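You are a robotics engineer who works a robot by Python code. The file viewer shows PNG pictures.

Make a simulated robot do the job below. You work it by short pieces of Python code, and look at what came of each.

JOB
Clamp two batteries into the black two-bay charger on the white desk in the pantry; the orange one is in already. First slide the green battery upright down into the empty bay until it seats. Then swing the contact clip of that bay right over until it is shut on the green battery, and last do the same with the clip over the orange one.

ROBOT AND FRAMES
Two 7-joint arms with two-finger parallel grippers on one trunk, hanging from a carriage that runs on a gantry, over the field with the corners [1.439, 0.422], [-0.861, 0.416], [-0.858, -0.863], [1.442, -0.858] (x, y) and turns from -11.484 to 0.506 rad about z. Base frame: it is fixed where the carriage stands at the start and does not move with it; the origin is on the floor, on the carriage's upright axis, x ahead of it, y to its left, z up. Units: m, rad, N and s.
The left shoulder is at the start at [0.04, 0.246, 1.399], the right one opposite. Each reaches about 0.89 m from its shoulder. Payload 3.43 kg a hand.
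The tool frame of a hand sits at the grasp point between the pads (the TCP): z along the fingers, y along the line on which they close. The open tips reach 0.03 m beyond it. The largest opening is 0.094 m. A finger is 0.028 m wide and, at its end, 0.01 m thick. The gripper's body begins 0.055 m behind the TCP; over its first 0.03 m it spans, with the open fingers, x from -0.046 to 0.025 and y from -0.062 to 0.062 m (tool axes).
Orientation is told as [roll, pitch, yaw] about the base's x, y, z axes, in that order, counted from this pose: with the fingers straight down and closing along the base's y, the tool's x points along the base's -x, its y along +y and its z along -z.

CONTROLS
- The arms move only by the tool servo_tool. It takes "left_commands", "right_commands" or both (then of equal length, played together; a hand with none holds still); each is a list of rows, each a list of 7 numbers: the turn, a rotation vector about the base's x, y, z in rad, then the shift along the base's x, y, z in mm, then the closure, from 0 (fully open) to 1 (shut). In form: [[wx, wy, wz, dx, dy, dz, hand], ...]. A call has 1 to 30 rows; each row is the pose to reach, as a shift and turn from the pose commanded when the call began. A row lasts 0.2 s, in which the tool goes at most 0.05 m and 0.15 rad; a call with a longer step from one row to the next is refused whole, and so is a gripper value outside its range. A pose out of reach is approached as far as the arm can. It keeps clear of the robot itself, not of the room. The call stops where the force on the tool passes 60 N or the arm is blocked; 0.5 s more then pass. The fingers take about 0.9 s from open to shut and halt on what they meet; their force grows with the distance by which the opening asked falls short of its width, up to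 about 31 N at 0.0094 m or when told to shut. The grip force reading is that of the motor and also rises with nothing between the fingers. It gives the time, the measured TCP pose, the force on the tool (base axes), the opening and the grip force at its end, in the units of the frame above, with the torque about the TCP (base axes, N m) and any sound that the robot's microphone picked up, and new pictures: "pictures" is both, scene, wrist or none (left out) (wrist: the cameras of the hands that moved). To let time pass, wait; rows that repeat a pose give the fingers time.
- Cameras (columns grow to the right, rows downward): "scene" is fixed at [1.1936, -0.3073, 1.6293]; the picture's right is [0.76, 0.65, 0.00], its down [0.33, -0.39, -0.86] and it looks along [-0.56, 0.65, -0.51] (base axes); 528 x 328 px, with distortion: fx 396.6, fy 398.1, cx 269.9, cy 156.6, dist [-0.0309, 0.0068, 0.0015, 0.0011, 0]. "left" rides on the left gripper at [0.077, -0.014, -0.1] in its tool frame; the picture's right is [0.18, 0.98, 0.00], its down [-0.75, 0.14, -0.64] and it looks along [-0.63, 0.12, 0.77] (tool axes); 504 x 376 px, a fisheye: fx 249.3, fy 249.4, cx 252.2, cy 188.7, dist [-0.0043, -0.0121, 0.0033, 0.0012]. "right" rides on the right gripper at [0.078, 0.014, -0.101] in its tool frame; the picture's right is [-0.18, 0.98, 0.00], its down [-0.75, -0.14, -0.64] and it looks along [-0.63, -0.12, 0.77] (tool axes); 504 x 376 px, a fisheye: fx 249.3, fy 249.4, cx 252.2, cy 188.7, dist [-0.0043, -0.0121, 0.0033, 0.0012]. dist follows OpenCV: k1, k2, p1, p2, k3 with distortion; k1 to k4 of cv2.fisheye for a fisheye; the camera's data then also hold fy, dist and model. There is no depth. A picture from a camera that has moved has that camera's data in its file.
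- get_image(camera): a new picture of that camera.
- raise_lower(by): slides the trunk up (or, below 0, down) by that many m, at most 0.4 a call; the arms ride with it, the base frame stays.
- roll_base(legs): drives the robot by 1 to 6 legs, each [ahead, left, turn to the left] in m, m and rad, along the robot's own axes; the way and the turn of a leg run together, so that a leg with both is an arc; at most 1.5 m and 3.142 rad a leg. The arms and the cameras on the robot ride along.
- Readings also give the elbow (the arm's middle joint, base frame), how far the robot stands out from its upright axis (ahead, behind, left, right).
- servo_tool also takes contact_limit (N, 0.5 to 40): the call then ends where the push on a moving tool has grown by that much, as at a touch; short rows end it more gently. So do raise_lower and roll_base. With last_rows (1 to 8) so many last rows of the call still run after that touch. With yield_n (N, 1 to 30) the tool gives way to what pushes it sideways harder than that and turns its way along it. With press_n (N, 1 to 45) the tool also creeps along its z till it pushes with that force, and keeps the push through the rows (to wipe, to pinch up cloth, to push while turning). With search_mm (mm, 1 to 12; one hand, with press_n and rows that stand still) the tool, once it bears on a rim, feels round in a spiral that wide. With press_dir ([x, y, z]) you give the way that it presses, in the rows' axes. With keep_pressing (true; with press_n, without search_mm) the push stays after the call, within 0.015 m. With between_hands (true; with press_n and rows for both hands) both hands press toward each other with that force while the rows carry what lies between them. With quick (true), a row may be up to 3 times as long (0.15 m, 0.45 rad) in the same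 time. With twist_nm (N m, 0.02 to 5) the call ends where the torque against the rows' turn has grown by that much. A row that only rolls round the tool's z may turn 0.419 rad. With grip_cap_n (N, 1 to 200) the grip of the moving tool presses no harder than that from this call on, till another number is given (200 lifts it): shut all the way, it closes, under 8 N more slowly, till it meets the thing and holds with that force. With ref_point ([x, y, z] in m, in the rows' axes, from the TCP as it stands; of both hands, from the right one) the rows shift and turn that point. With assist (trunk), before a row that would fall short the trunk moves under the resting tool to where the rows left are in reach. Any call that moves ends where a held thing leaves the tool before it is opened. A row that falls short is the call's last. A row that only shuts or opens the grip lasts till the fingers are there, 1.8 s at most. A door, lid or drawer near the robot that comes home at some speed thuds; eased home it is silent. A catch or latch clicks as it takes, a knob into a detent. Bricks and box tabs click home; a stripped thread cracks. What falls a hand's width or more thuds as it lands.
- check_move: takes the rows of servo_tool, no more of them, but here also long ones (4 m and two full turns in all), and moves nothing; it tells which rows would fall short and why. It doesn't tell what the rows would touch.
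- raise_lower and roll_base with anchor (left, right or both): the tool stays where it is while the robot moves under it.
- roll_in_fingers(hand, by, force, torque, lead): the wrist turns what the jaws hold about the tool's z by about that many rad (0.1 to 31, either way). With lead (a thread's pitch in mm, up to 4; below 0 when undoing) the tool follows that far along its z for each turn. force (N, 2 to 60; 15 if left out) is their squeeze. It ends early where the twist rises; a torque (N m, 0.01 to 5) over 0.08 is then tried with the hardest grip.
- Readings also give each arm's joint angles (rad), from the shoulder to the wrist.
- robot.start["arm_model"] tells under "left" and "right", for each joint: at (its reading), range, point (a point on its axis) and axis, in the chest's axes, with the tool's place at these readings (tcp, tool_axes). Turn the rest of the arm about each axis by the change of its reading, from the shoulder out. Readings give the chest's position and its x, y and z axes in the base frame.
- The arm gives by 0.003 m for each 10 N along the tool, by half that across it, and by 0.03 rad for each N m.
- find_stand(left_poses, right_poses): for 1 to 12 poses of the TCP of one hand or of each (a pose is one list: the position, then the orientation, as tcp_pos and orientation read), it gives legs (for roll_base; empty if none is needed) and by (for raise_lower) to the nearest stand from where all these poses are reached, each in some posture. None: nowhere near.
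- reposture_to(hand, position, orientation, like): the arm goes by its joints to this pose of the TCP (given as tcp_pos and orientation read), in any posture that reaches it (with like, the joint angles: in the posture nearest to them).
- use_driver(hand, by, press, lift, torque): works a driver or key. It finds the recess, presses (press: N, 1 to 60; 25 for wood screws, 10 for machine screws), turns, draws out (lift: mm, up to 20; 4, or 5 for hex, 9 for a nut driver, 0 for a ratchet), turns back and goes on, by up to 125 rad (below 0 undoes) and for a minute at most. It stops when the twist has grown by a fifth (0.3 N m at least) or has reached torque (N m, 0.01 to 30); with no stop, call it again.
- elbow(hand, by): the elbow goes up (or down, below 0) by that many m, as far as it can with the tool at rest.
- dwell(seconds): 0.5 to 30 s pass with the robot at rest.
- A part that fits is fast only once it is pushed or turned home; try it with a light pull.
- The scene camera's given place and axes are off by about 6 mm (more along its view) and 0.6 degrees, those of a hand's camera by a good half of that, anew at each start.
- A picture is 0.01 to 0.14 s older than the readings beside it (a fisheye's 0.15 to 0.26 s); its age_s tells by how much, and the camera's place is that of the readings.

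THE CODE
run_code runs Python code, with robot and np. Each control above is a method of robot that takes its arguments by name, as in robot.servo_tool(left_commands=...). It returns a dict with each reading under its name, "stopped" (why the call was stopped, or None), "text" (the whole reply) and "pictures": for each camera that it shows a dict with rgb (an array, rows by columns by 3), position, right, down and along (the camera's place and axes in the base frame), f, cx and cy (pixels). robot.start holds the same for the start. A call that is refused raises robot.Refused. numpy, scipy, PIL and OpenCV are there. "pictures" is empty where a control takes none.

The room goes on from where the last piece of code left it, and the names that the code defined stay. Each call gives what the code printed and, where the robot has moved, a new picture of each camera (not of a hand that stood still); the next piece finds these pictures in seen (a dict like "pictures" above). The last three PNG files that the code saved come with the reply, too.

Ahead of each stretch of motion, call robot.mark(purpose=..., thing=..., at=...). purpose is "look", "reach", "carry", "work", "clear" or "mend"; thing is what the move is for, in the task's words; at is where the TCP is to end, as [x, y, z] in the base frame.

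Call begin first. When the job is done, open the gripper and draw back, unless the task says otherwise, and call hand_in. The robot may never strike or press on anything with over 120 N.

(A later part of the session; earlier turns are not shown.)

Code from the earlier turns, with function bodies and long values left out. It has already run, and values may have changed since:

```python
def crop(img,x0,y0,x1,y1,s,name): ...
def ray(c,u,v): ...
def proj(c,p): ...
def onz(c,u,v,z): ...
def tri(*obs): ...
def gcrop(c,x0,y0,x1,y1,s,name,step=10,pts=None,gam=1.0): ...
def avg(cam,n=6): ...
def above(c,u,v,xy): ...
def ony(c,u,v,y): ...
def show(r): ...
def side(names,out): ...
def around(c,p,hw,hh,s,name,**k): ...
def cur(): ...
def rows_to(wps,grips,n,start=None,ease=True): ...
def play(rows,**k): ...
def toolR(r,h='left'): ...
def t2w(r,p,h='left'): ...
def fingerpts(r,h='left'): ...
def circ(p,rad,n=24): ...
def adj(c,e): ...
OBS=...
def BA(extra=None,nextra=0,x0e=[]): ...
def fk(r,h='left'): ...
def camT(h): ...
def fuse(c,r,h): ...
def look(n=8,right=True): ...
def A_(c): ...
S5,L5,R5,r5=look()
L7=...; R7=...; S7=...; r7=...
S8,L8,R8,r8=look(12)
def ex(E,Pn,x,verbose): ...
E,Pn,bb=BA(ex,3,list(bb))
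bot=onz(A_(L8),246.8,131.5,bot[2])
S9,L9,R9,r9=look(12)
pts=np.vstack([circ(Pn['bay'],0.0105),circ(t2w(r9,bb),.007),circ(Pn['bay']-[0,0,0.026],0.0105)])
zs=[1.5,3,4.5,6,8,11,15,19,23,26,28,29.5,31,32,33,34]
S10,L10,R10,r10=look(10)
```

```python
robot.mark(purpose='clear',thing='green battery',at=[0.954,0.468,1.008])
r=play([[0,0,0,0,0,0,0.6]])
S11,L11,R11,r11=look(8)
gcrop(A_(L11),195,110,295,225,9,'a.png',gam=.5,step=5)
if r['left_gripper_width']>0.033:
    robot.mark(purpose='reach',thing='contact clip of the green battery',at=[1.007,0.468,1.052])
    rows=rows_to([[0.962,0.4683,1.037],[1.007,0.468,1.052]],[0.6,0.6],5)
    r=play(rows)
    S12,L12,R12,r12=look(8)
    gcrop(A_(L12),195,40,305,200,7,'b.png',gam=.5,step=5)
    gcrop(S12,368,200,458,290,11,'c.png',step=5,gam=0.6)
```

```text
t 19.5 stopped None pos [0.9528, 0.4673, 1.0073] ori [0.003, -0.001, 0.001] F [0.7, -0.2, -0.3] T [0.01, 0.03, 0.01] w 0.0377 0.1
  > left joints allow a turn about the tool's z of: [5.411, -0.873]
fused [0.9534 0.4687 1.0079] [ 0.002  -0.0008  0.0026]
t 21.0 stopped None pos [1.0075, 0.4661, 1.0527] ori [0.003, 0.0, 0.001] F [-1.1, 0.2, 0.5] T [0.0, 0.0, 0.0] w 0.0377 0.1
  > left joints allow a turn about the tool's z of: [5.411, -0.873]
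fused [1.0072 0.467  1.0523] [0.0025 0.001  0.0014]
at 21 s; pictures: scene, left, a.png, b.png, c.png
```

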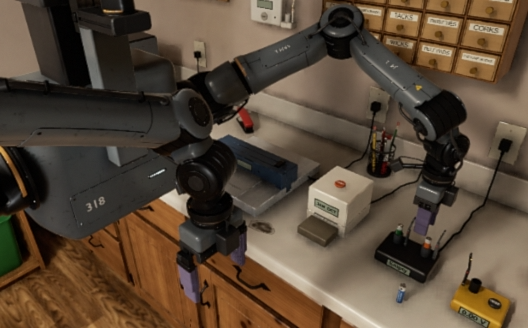

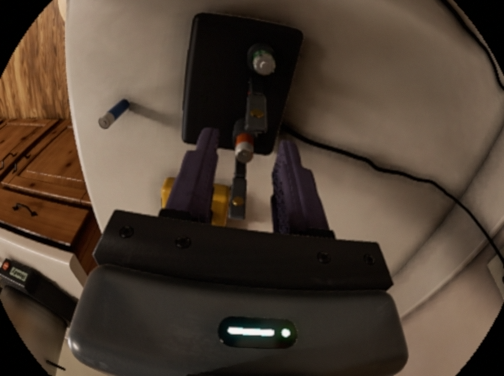

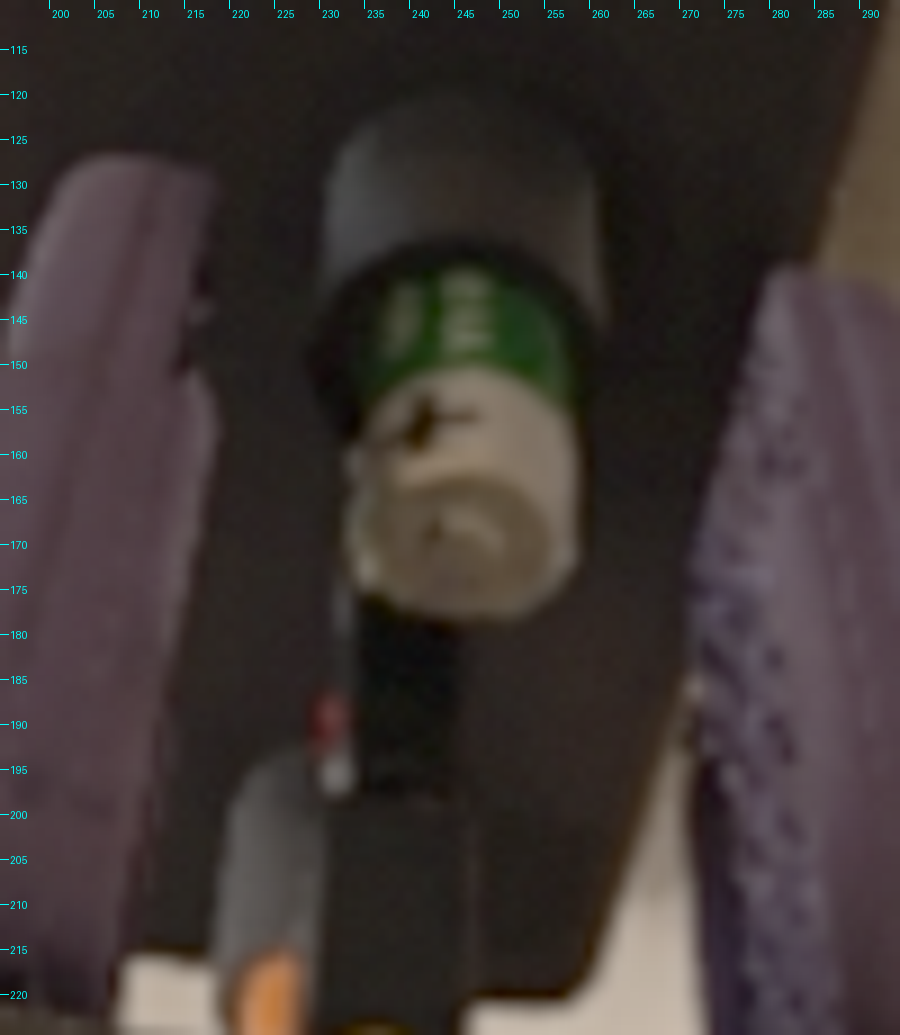

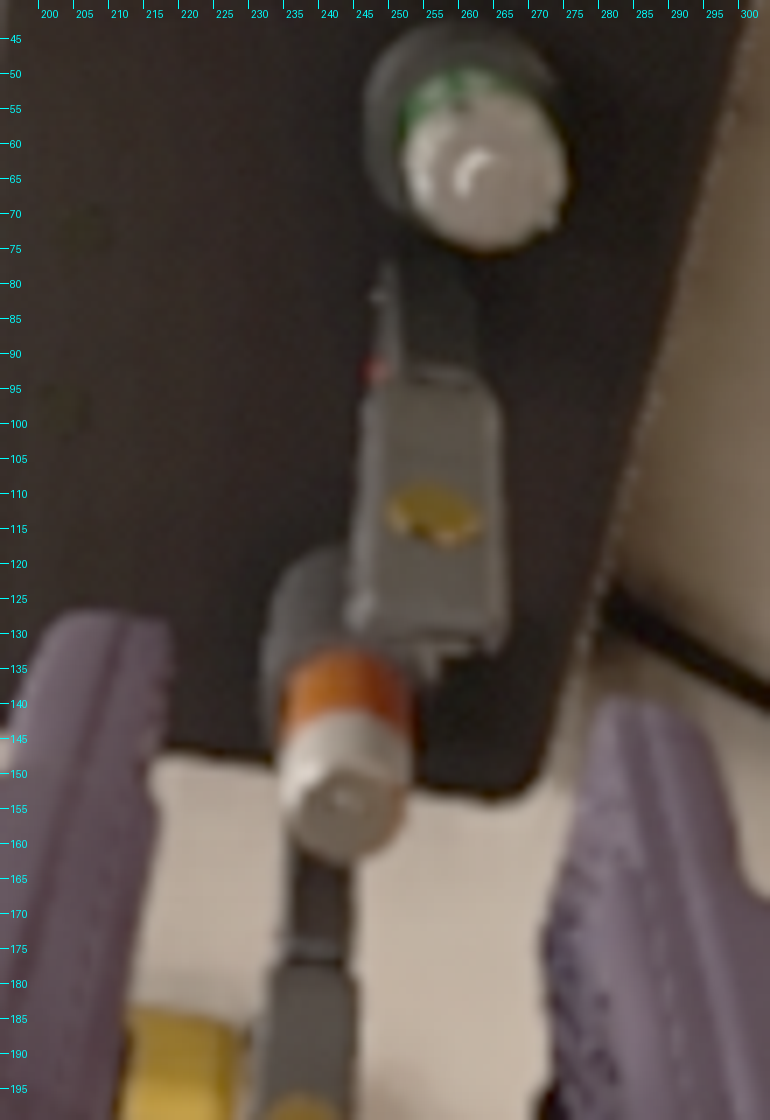

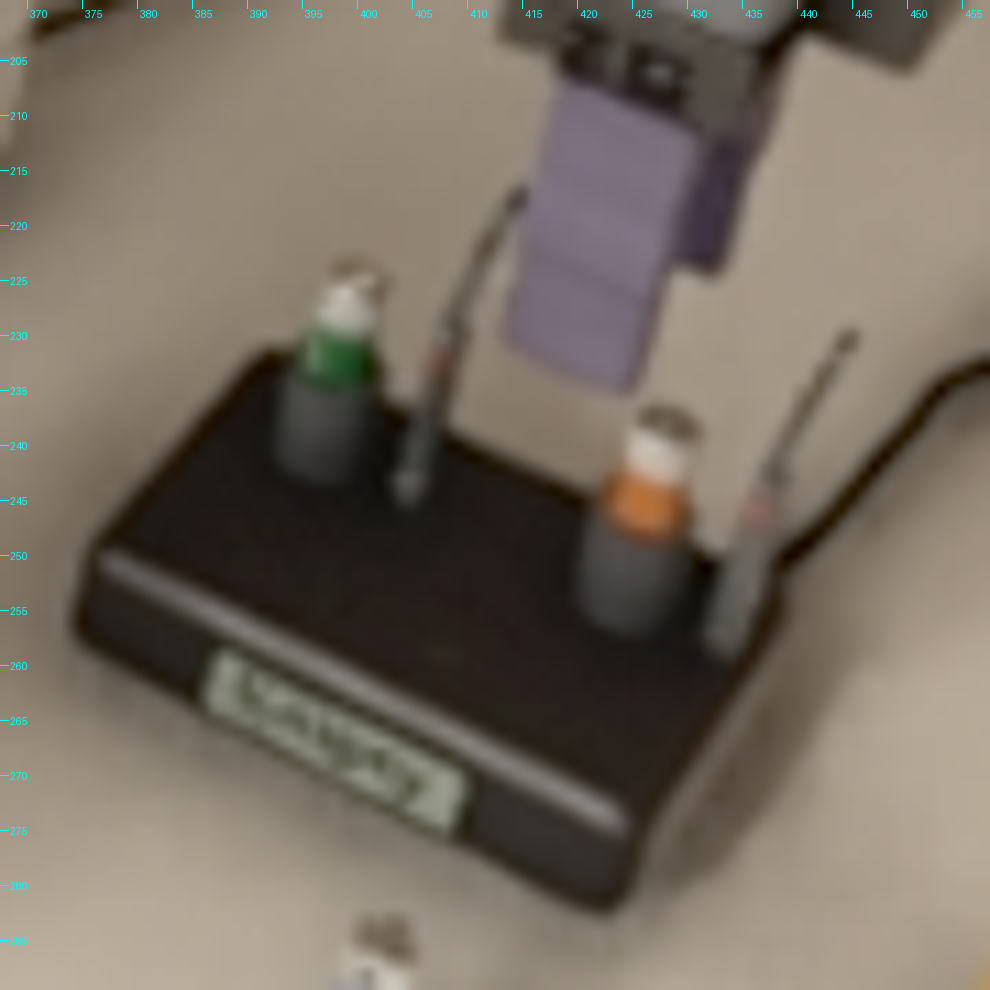

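```python
a11,a12,a7,s12=A_(L11),A_(L12),A_(L7),A_(S12)
print('green',tri((a11,245.6,170.3),(a12,264,64),(s12,399.6,225.2)))
print('orange',tri((a12,243.6,155.5),(a7,346.7,200.4),(s12,428.1,238.5)))
print('hinge',tri((a11,239,198.5),(a12,256.3,93.5)))
print('gold',tri((a12,256.5,113),(a7,373.3,183.5)))
print('tip',tri((a12,255.5,131),(a7,375.7,196.5),(s12,414.7,217)))
print('hinge2',tri((a12,239.8,176),(a7,338.7,213)))
```

```text
green (array([0.9549, 0.4685, 0.9942]), [0.4, 0.5, 0.8])
orange (array([1.0259, 0.4676, 0.9946]), [0.6, 0.3, 0.8])
hinge (array([0.9759, 0.468 , 0.996 ]), [0.3, 0.3])
gold (array([0.98  , 0.4682, 1.0205]), [0.1, 0.1])
tip (array([0.9844, 0.4679, 1.0351]), [0.5, 0.7, 0.4])
hinge2 (array([1.0485, 0.4684, 0.9923]), [0.4, 0.4])
at 21 s; pictures: none, as the robot has not moved
```

```python
robot.mark(purpose='work',thing='contact clip of the green battery',at=[0.949,0.468,1.03])
def rel(pts,g,s0=None):
    s0=cur() if s0 is None else s0
    return [[0,0,0,*map(float,(np.array(p)-s0)*1000),g] for p in pts]
r=play([[0,0,0,0,0,0,1.0]])
y=0.4675
s0=np.array([1.007,0.4675,1.0522])
r=play(rel([[1.002,y,1.0528],[0.997,y,1.0535],[0.992,y,1.054],[0.987,y,1.054],[0.982,y,1.0533],[0.977,y,1.052],[0.9725,y,1.050]],1.0,s0),contact_limit=5)
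S13,L13,R13,r13=look(8)
gcrop(A_(L13),195,60,305,190,7,'b.png',gam=.5,step=5)
gcrop(S13,368,200,458,290,11,'c.png',step=5,gam=0.6)
```

```text
t 21.7 stopped None pos [1.0077, 0.4661, 1.0527] ori [0.003, 0.0, 0.001] F [-0.9, -1.4, -0.6] T [0.01, -0.03, -0.02] w 0.0 21.3
  > left joints allow a turn about the tool's z of: [5.411, -0.873]
t 23.5 stopped None pos [0.9712, 0.4672, 1.0528] ori [0.003, 0.0, 0.003] F [0.1, 0.8, 0.3] T [-0.02, 0.02, 0.01] w 0.0 21.5
  > left joints allow a turn about the tool's z of: [5.411, -0.873]
fused [0.9709 0.4681 1.0518] [0.0028 0.0005 0.0029]
at 24 s; pictures: scene, left, b.png, c.png
```

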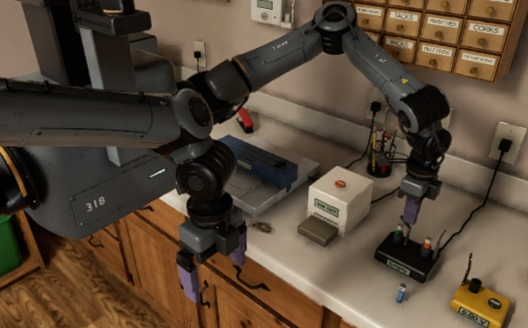

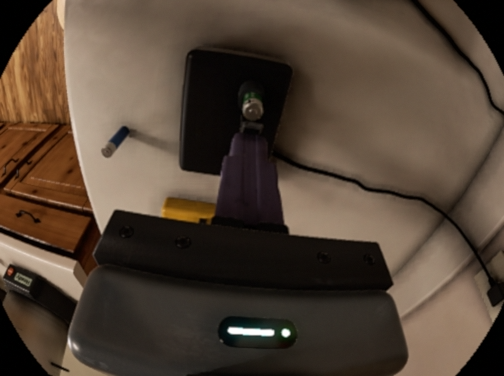

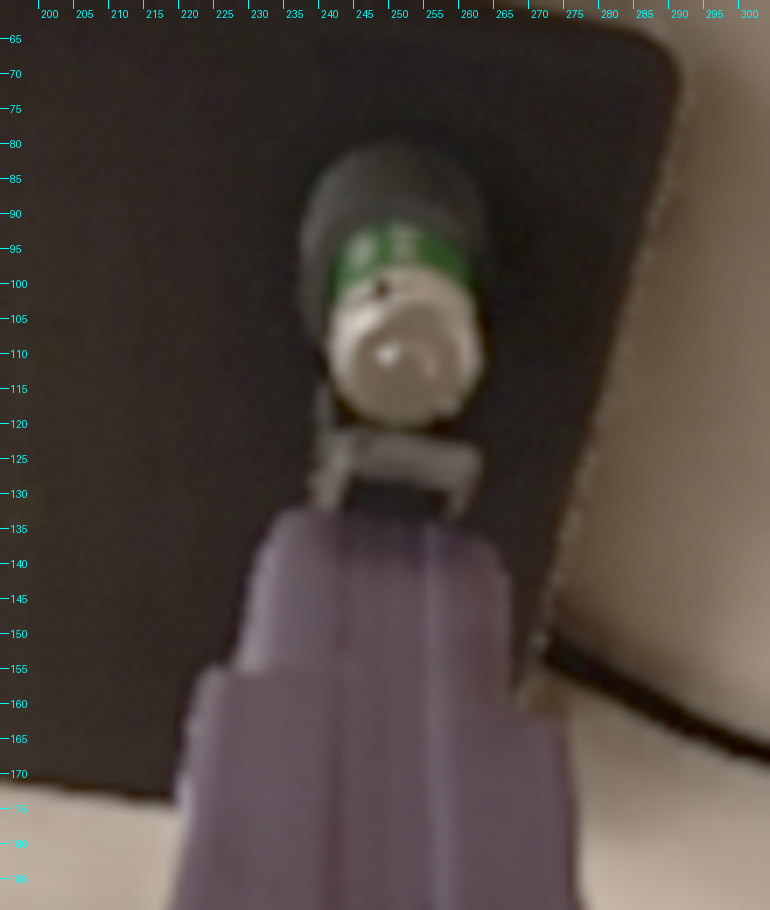

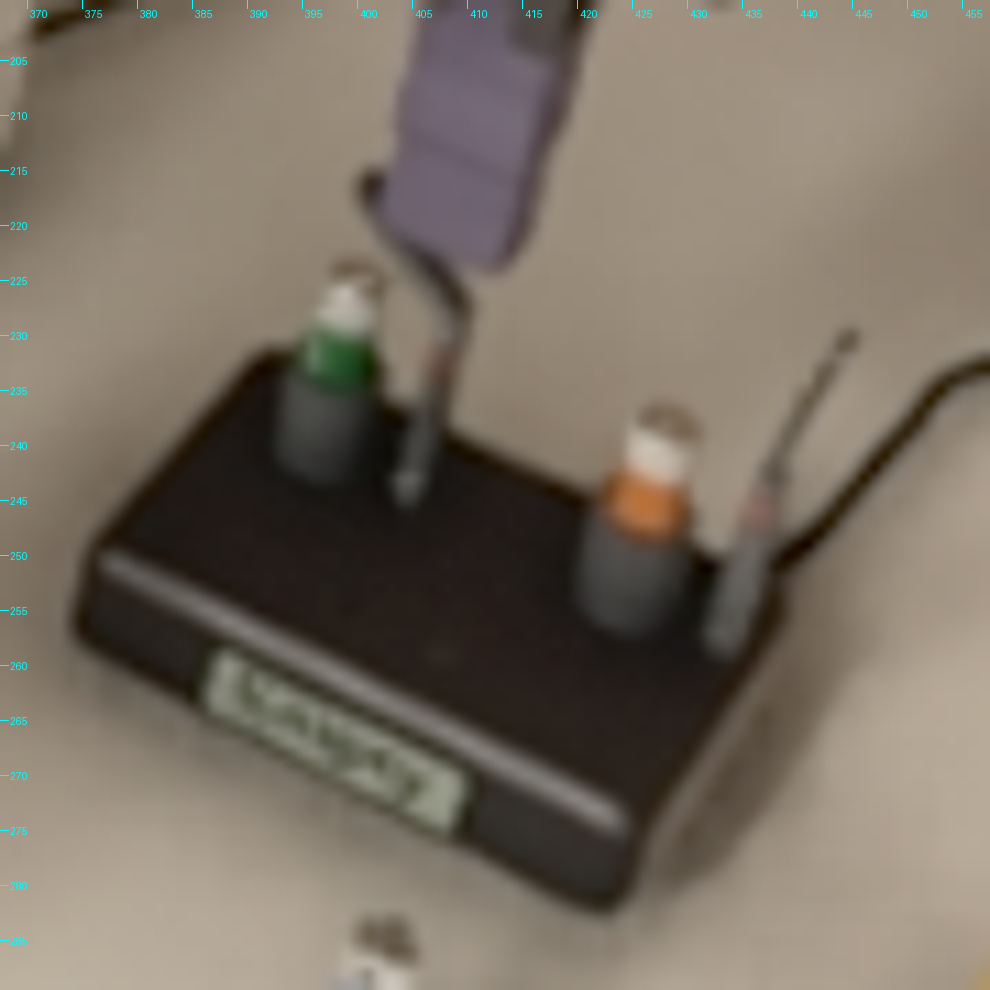

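```python
s0=np.array([0.9712,y,1.0512])
r=play(rel([[0.967,y,1.0485],[0.963,y,1.0455],[0.959,y,1.0425],[0.9555,y,1.039],[0.953,y,1.036],[0.952,y,1.034],[0.9515,y,1.0325],[0.9513,y,1.031],[0.9512,y,1.030],[0.9512,y,1.029],[0.9512,y,1.028],[0.9512,y,1.027],[0.9512,y,1.026],[0.9512,y,1.025]],1.0,s0),contact_limit=6)
S14,L14,R14,r14=look(8)
gcrop(A_(L14),195,90,305,190,8,'b.png',gam=.5,step=5)
gcrop(S14,368,200,458,290,11,'c.png',step=5,gam=0.6)
gcrop(R14,444,125,504,195,12,'a.png',step=5,gam=0.6)
```

```text
t 25.6 stopped stopped in row 8 (left hand): the force on the tool changed by as much as was asked; the commanded pose now lies on the row's line, as far along as the tool got pos [0.9537, 0.4682, 1.035] ori [0.001, 0.0, 0.003] F [0.1, -0.7, 1.0] T [-0.06, 0.01, 0.02] w 0.0 21.3
  > left joints allow a turn about the tool's z of: [5.411, -0.873]
  > heard: click
  > stopped in row 8 (left hand): the force on the tool changed by as much as was asked; the commanded pose now lies on the row's line, as far along as the tool got
fused [0.9542 0.4688 1.0352] [ 0.0002 -0.0001  0.0021]
at 26 s; pictures: scene, left, b.png, c.png, a.png
```

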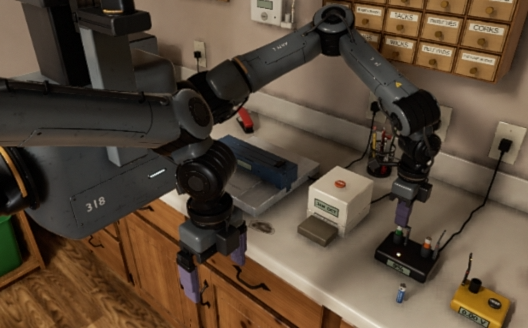

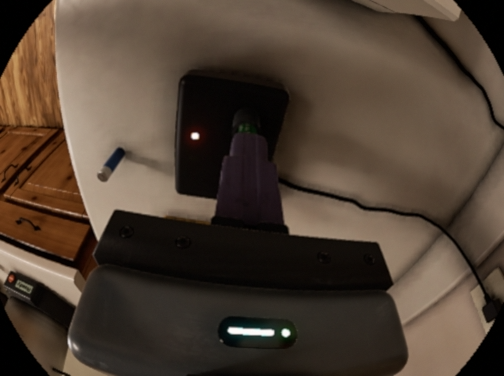

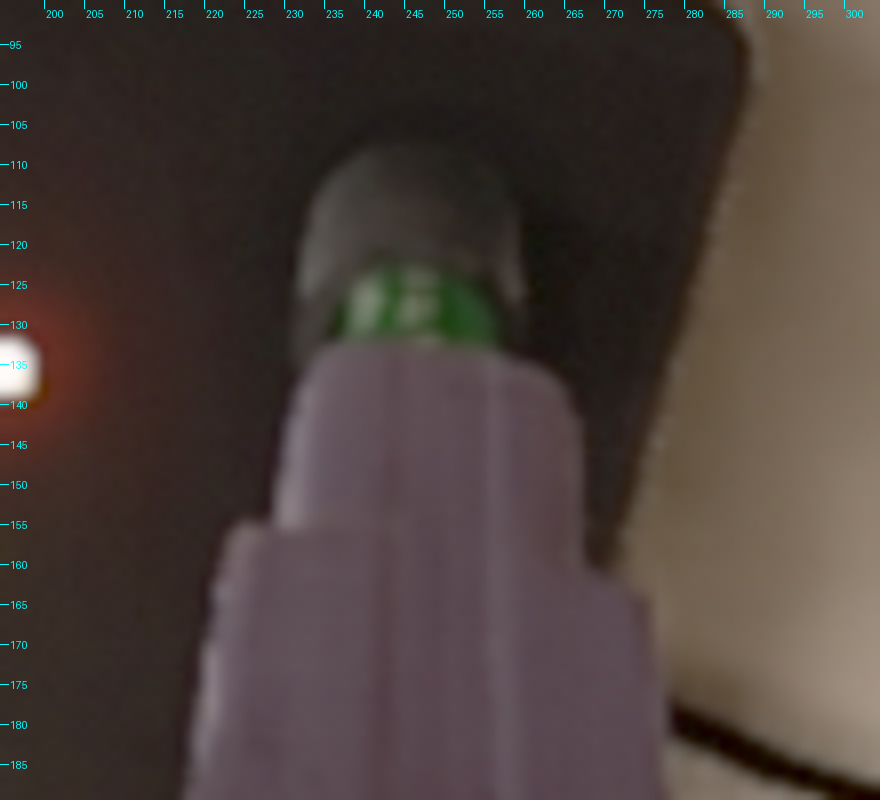

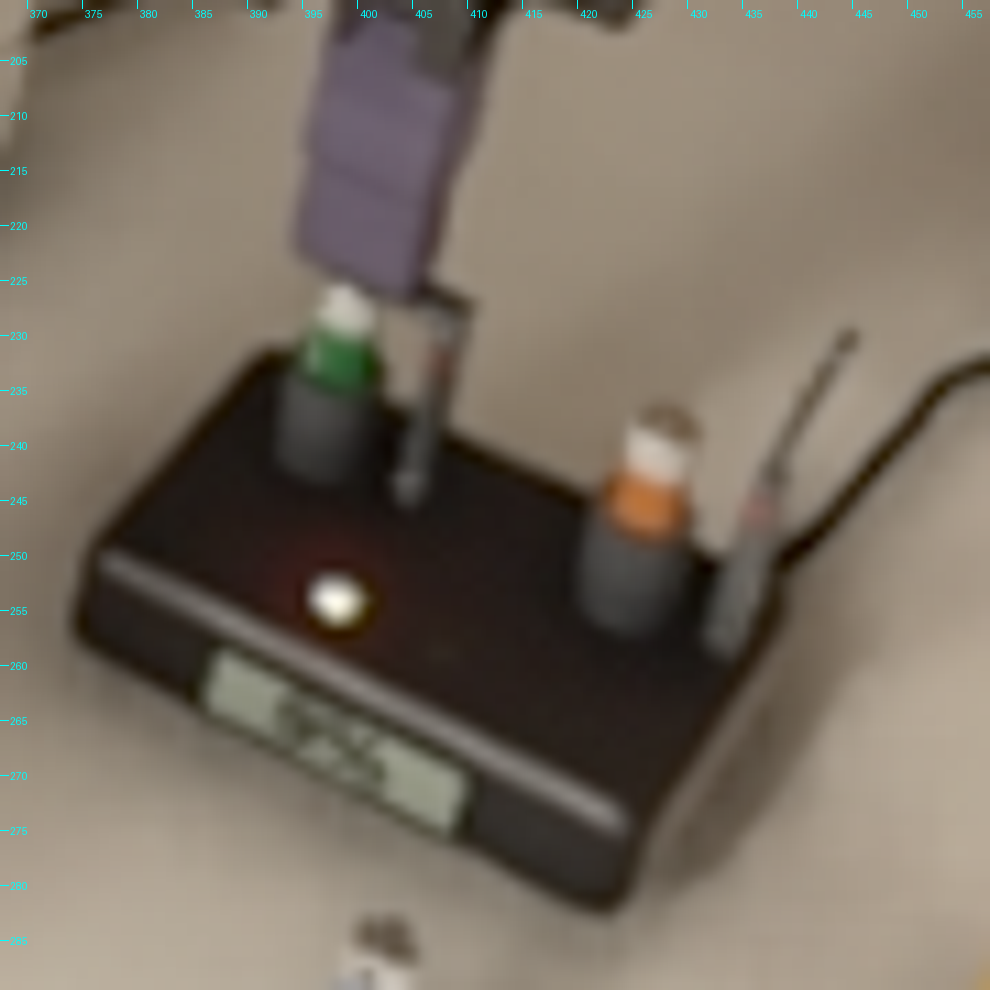

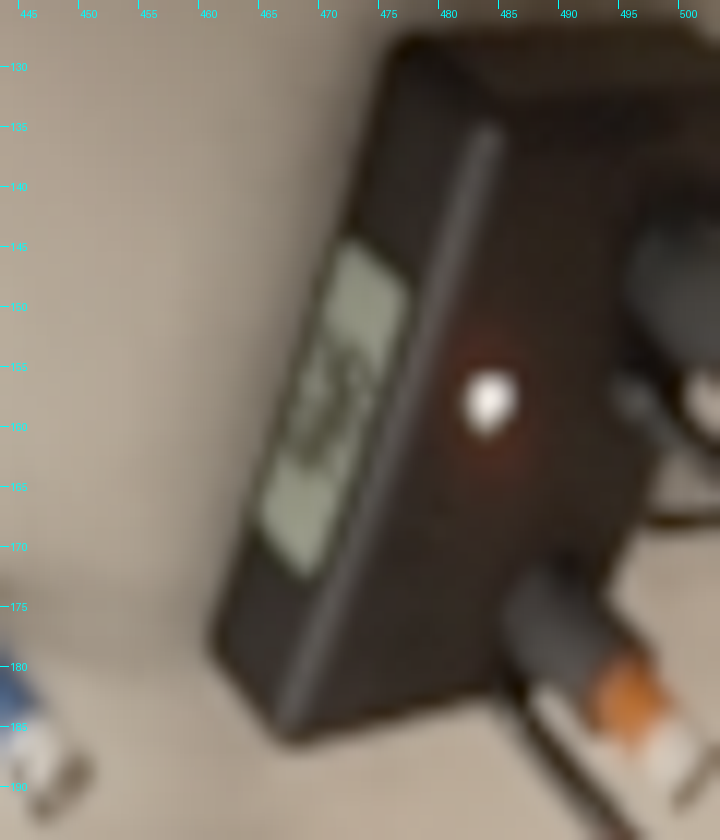

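```python
robot.mark(purpose='reach',thing='contact clip of the orange battery',at=[1.08,0.468,1.054])
rows=rows_to([[0.962,0.4685,1.058],[1.015,0.4685,1.081],[1.066,0.4685,1.082],[1.0805,0.4685,1.072],[1.0805,0.4685,1.054]],[1]*5,9)
print(robot.check_move(left_commands=rows)['text']); print(np.round(np.array(rows)[:,3:6]/1000+cur(),4))
r=play(rows)
S15,L15,R15,r15=look(8)
gcrop(A_(L15),185,0,315,160,6,'b.png',gam=.5,step=5)
gcrop(S15,375,205,475,290,11,'c.png',step=5,gam=0.6)
```

```text
every row is in reach
[[0.9565 0.4686 1.0459]
 [0.9629 0.4685 1.0591]
 [0.9789 0.4685 1.0707]
 [1.0044 0.4685 1.0797]
 [1.0302 0.4685 1.0815]
 [1.0553 0.4685 1.0819]
 [1.0761 0.4685 1.078 ]
 [1.0805 0.4685 1.065 ]
 [1.0805 0.4685 1.054 ]]
t 27.9 stopped None pos [1.0803, 0.4687, 1.0534] ori [0.003, 0.002, 0.001] F [0.3, 0.6, -0.6] T [0.04, -0.03, -0.02] w 0.0 20.7
  > left joints allow a turn about the tool's z of: [5.061, -1.047]
fused [1.0805 0.4688 1.0536] [0.0023 0.0019 0.0015]
at 28 s; pictures: scene, left, b.png, c.png
```

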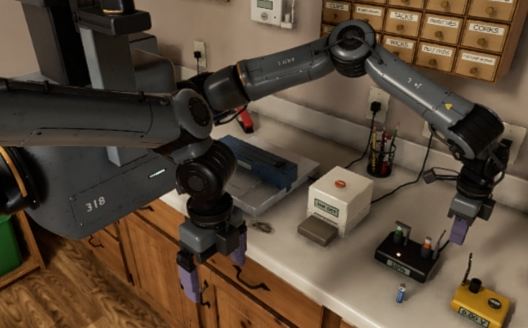

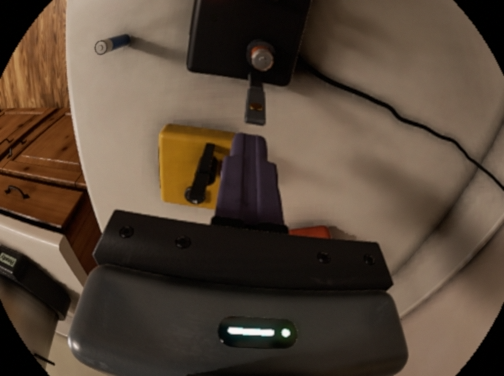

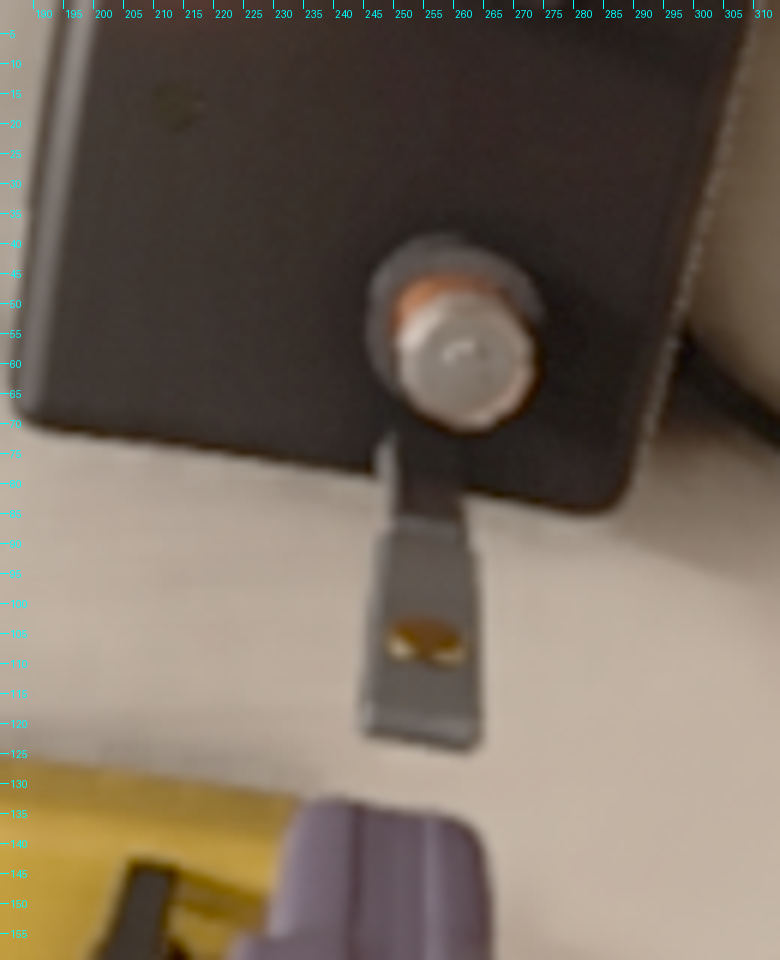

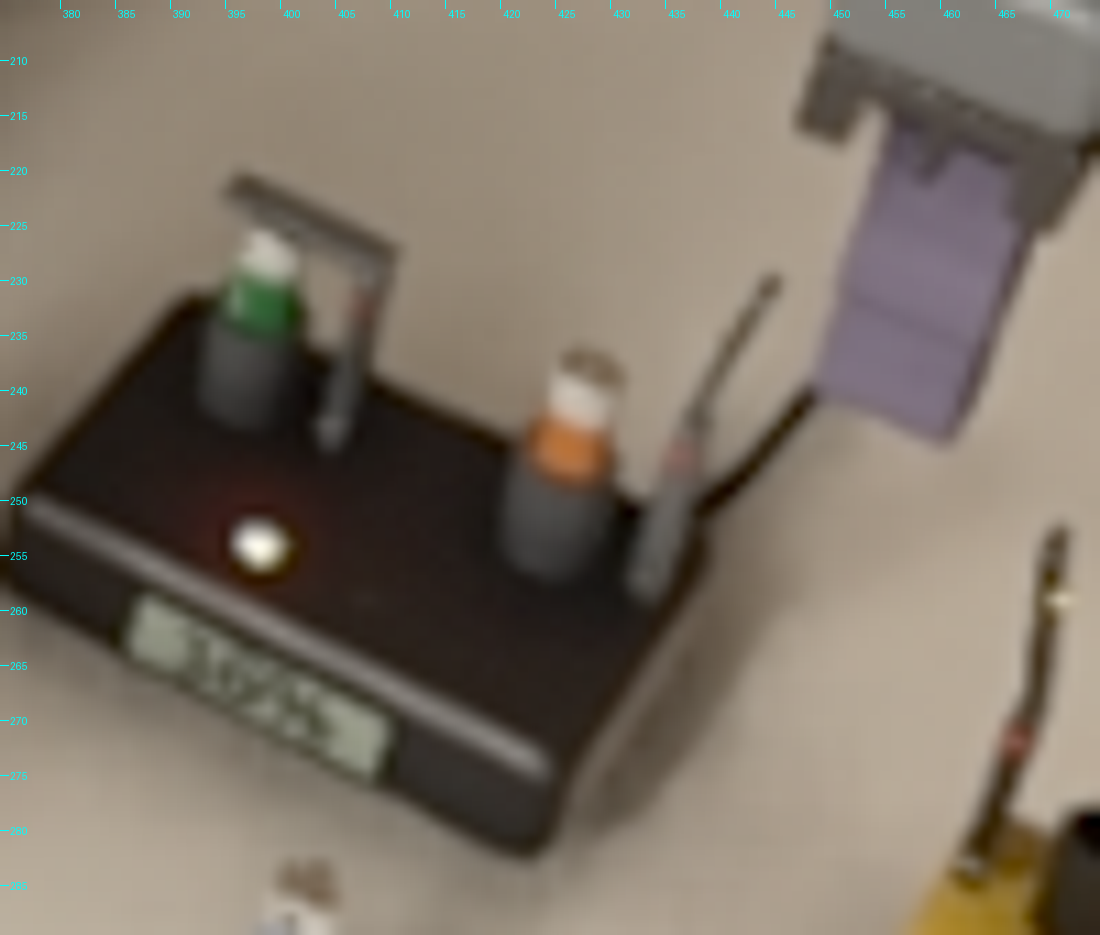

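```python
robot.mark(purpose='work',thing='contact clip of the orange battery',at=[1.024,0.468,1.034])
y=0.468;s0=np.array([1.0805,0.4686,1.0538])
xz=[[1.005,1.054],[1.000,1.0543],[0.995,1.0546],[0.990,1.055],[0.985,1.0547],[0.980,1.054],[0.9755,1.0527],[0.971,1.051],[0.967,1.0487],[0.963,1.046],[0.959,1.043],[0.9555,1.040],[0.9535,1.0375],[0.9528,1.036],[0.9525,1.0348],[0.9525,1.0337],[0.9525,1.0326],[0.9525,1.0315],[0.9525,1.0304],[0.9525,1.0293],[0.9525,1.028]]
r=play(rel([[x+0.0705,y,z] for x,z in xz],1.0,s0),contact_limit=6)
S16,L16,R16,r16=look(8)
gcrop(S16,368,200,458,290,11,'c.png',step=5,gam=0.6)
gcrop(R16,444,125,504,205,12,'a.png',step=5,gam=0.6)
```

```text
t 32.1 stopped stopped in row 19 (left hand): the force on the tool changed by as much as was asked; the commanded pose now lies on the row's line, as far along as the tool got pos [1.0237, 0.467, 1.0356] ori [0.001, 0.0, 0.001] F [0.5, -0.3, 0.5] T [-0.03, -0.03, 0.04] w 0.0 21.3
  > left joints allow a turn about the tool's z of: [5.236, -1.047]
  > stopped in row 19 (left hand): the force on the tool changed by as much as was asked; the commanded pose now lies on the row's line, as far along as the tool got
fused [1.0239 0.4674 1.0354] [0.0009 0.0006 0.0029]
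at 32 s; pictures: scene, left, c.png, a.png
```

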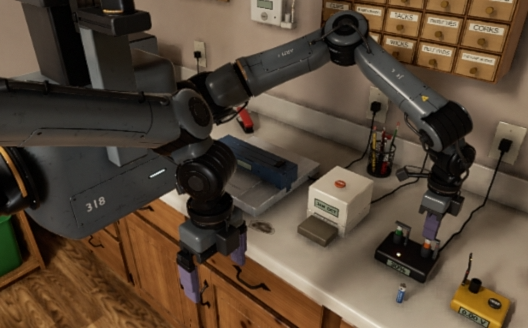

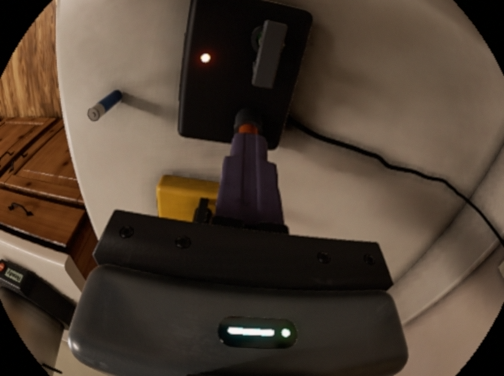

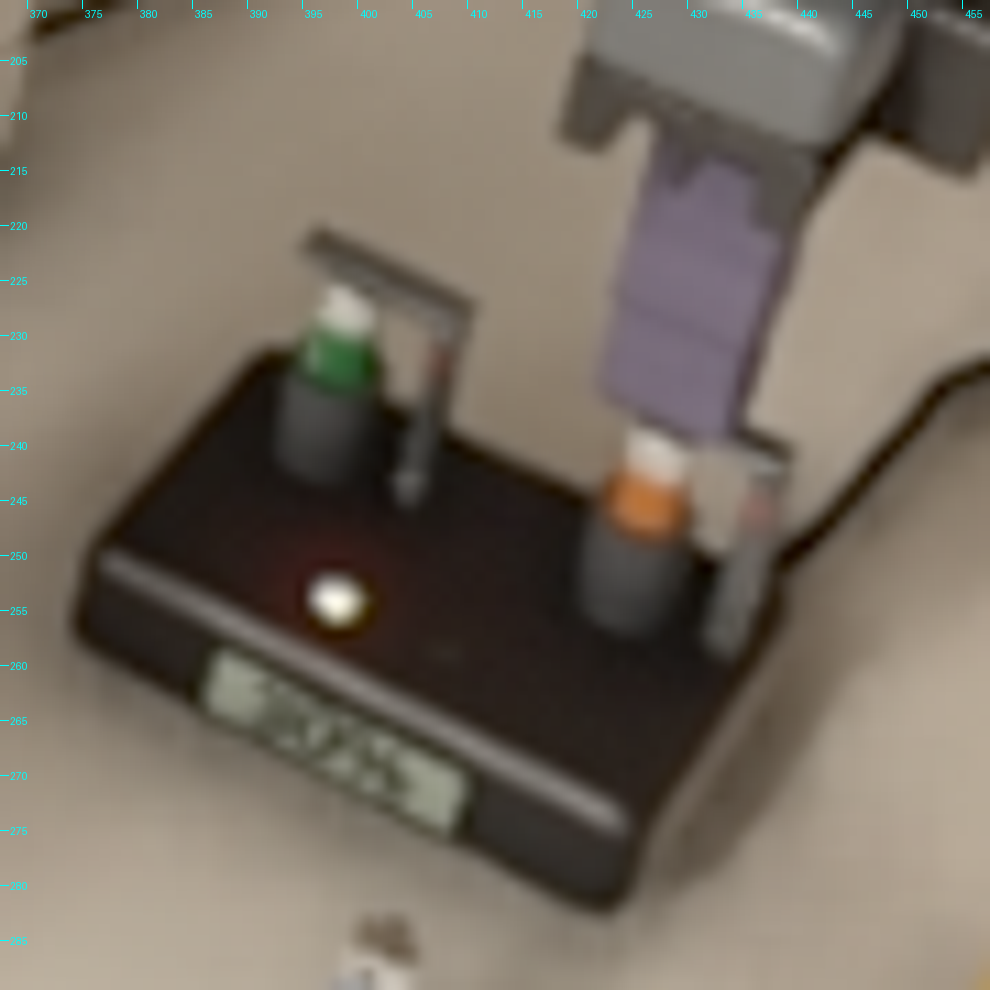

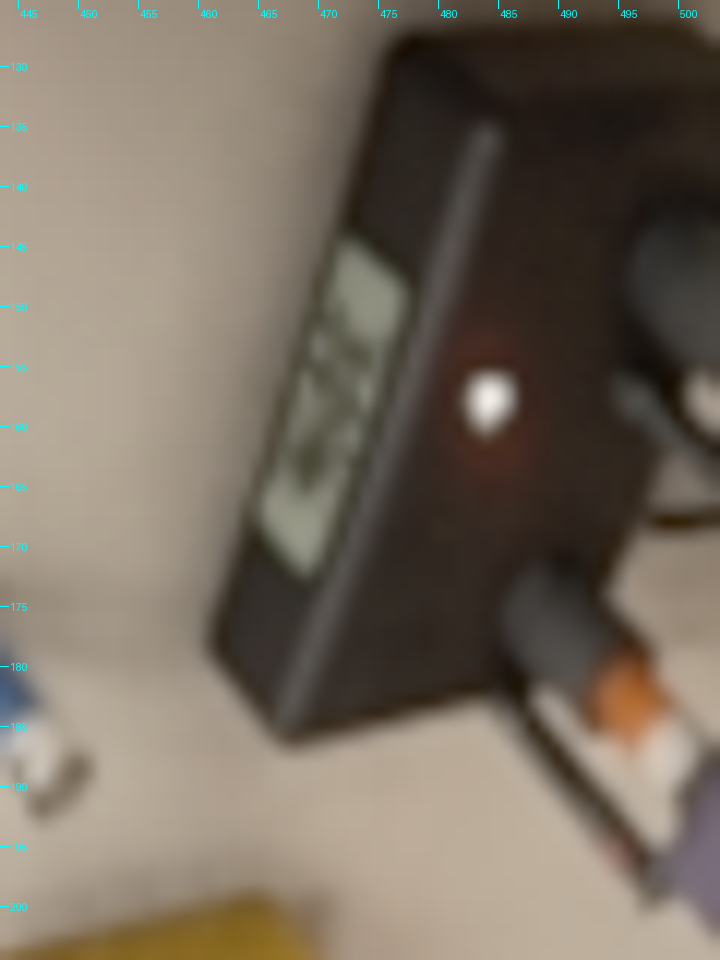

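```python
r=play([[0,0,0,0,0.3,-z,1.0] for z in (1.5,3,4,5,6,7,8)],contact_limit=12)
S17,L17,R17,r17=look(8)
gcrop(S17,368,200,458,290,11,'c.png',step=5,gam=0.6)
```

```text
t 33.8 stopped stopped in row 6 (left hand): the force on the tool changed by as much as was asked; the commanded pose now lies on the row's line, as far along as the tool got pos [1.0214, 0.4671, 1.0352] ori [-0.003, 0.005, 0.003] F [-0.7, -0.2, 2.6] T [-0.02, 0.07, 0.03] w 0.0 21.3
  > left joints allow a turn about the tool's z of: [5.236, -1.047]
  > heard: click
  > stopped in row 6 (left hand): the force on the tool changed by as much as was asked; the commanded pose now lies on the row's line, as far along as the tool got
fused [1.0228 0.4674 1.0353] [-0.002   0.005   0.0027]
at 34 s; pictures: scene, c.png
```

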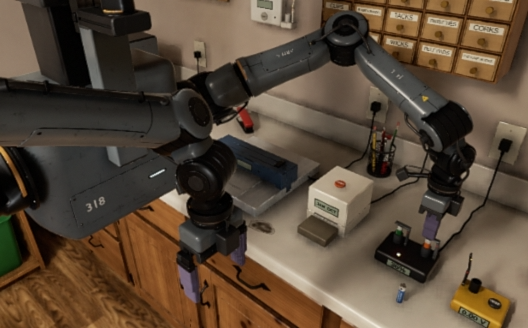

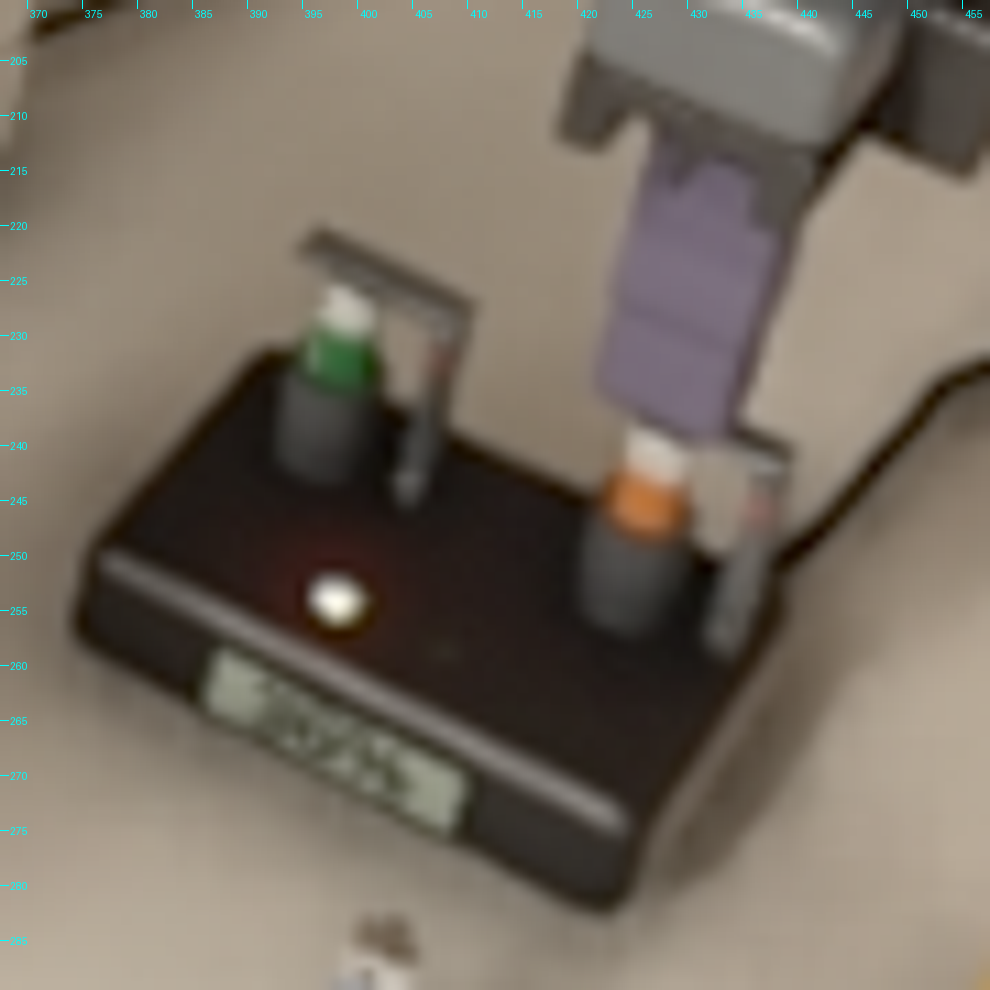

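```python
robot.mark(purpose='clear',thing='charger',at=[0.97,0.42,1.15])
r=play(rows_to([[1.022,0.467,1.05],[1.016,0.463,1.075]],[1,1],4))
S18,L18,R18,r18=look(16)
gcrop(S18,368,205,458,290,13,'c.png',step=5,gam=0.6)
gcrop(R18,444,125,504,205,12,'a.png',step=5,gam=0.6)
gcrop(L18,180,0,320,170,7,'b.png',step=5,gam=0.6)
```

```text
t 35.1 stopped None pos [1.0164, 0.4632, 1.0753] ori [0.004, -0.002, 0.004] F [-0.2, 0.5, 0.5] T [0.01, 0.01, -0.02] w 0.0 21.3
  > left joints allow a turn about the tool's z of: [5.236, -1.047]
fused [1.0169 0.4634 1.0743] [ 0.0038 -0.0018  0.0031]
at 35 s; pictures: scene, left, c.png, a.png, b.png
```

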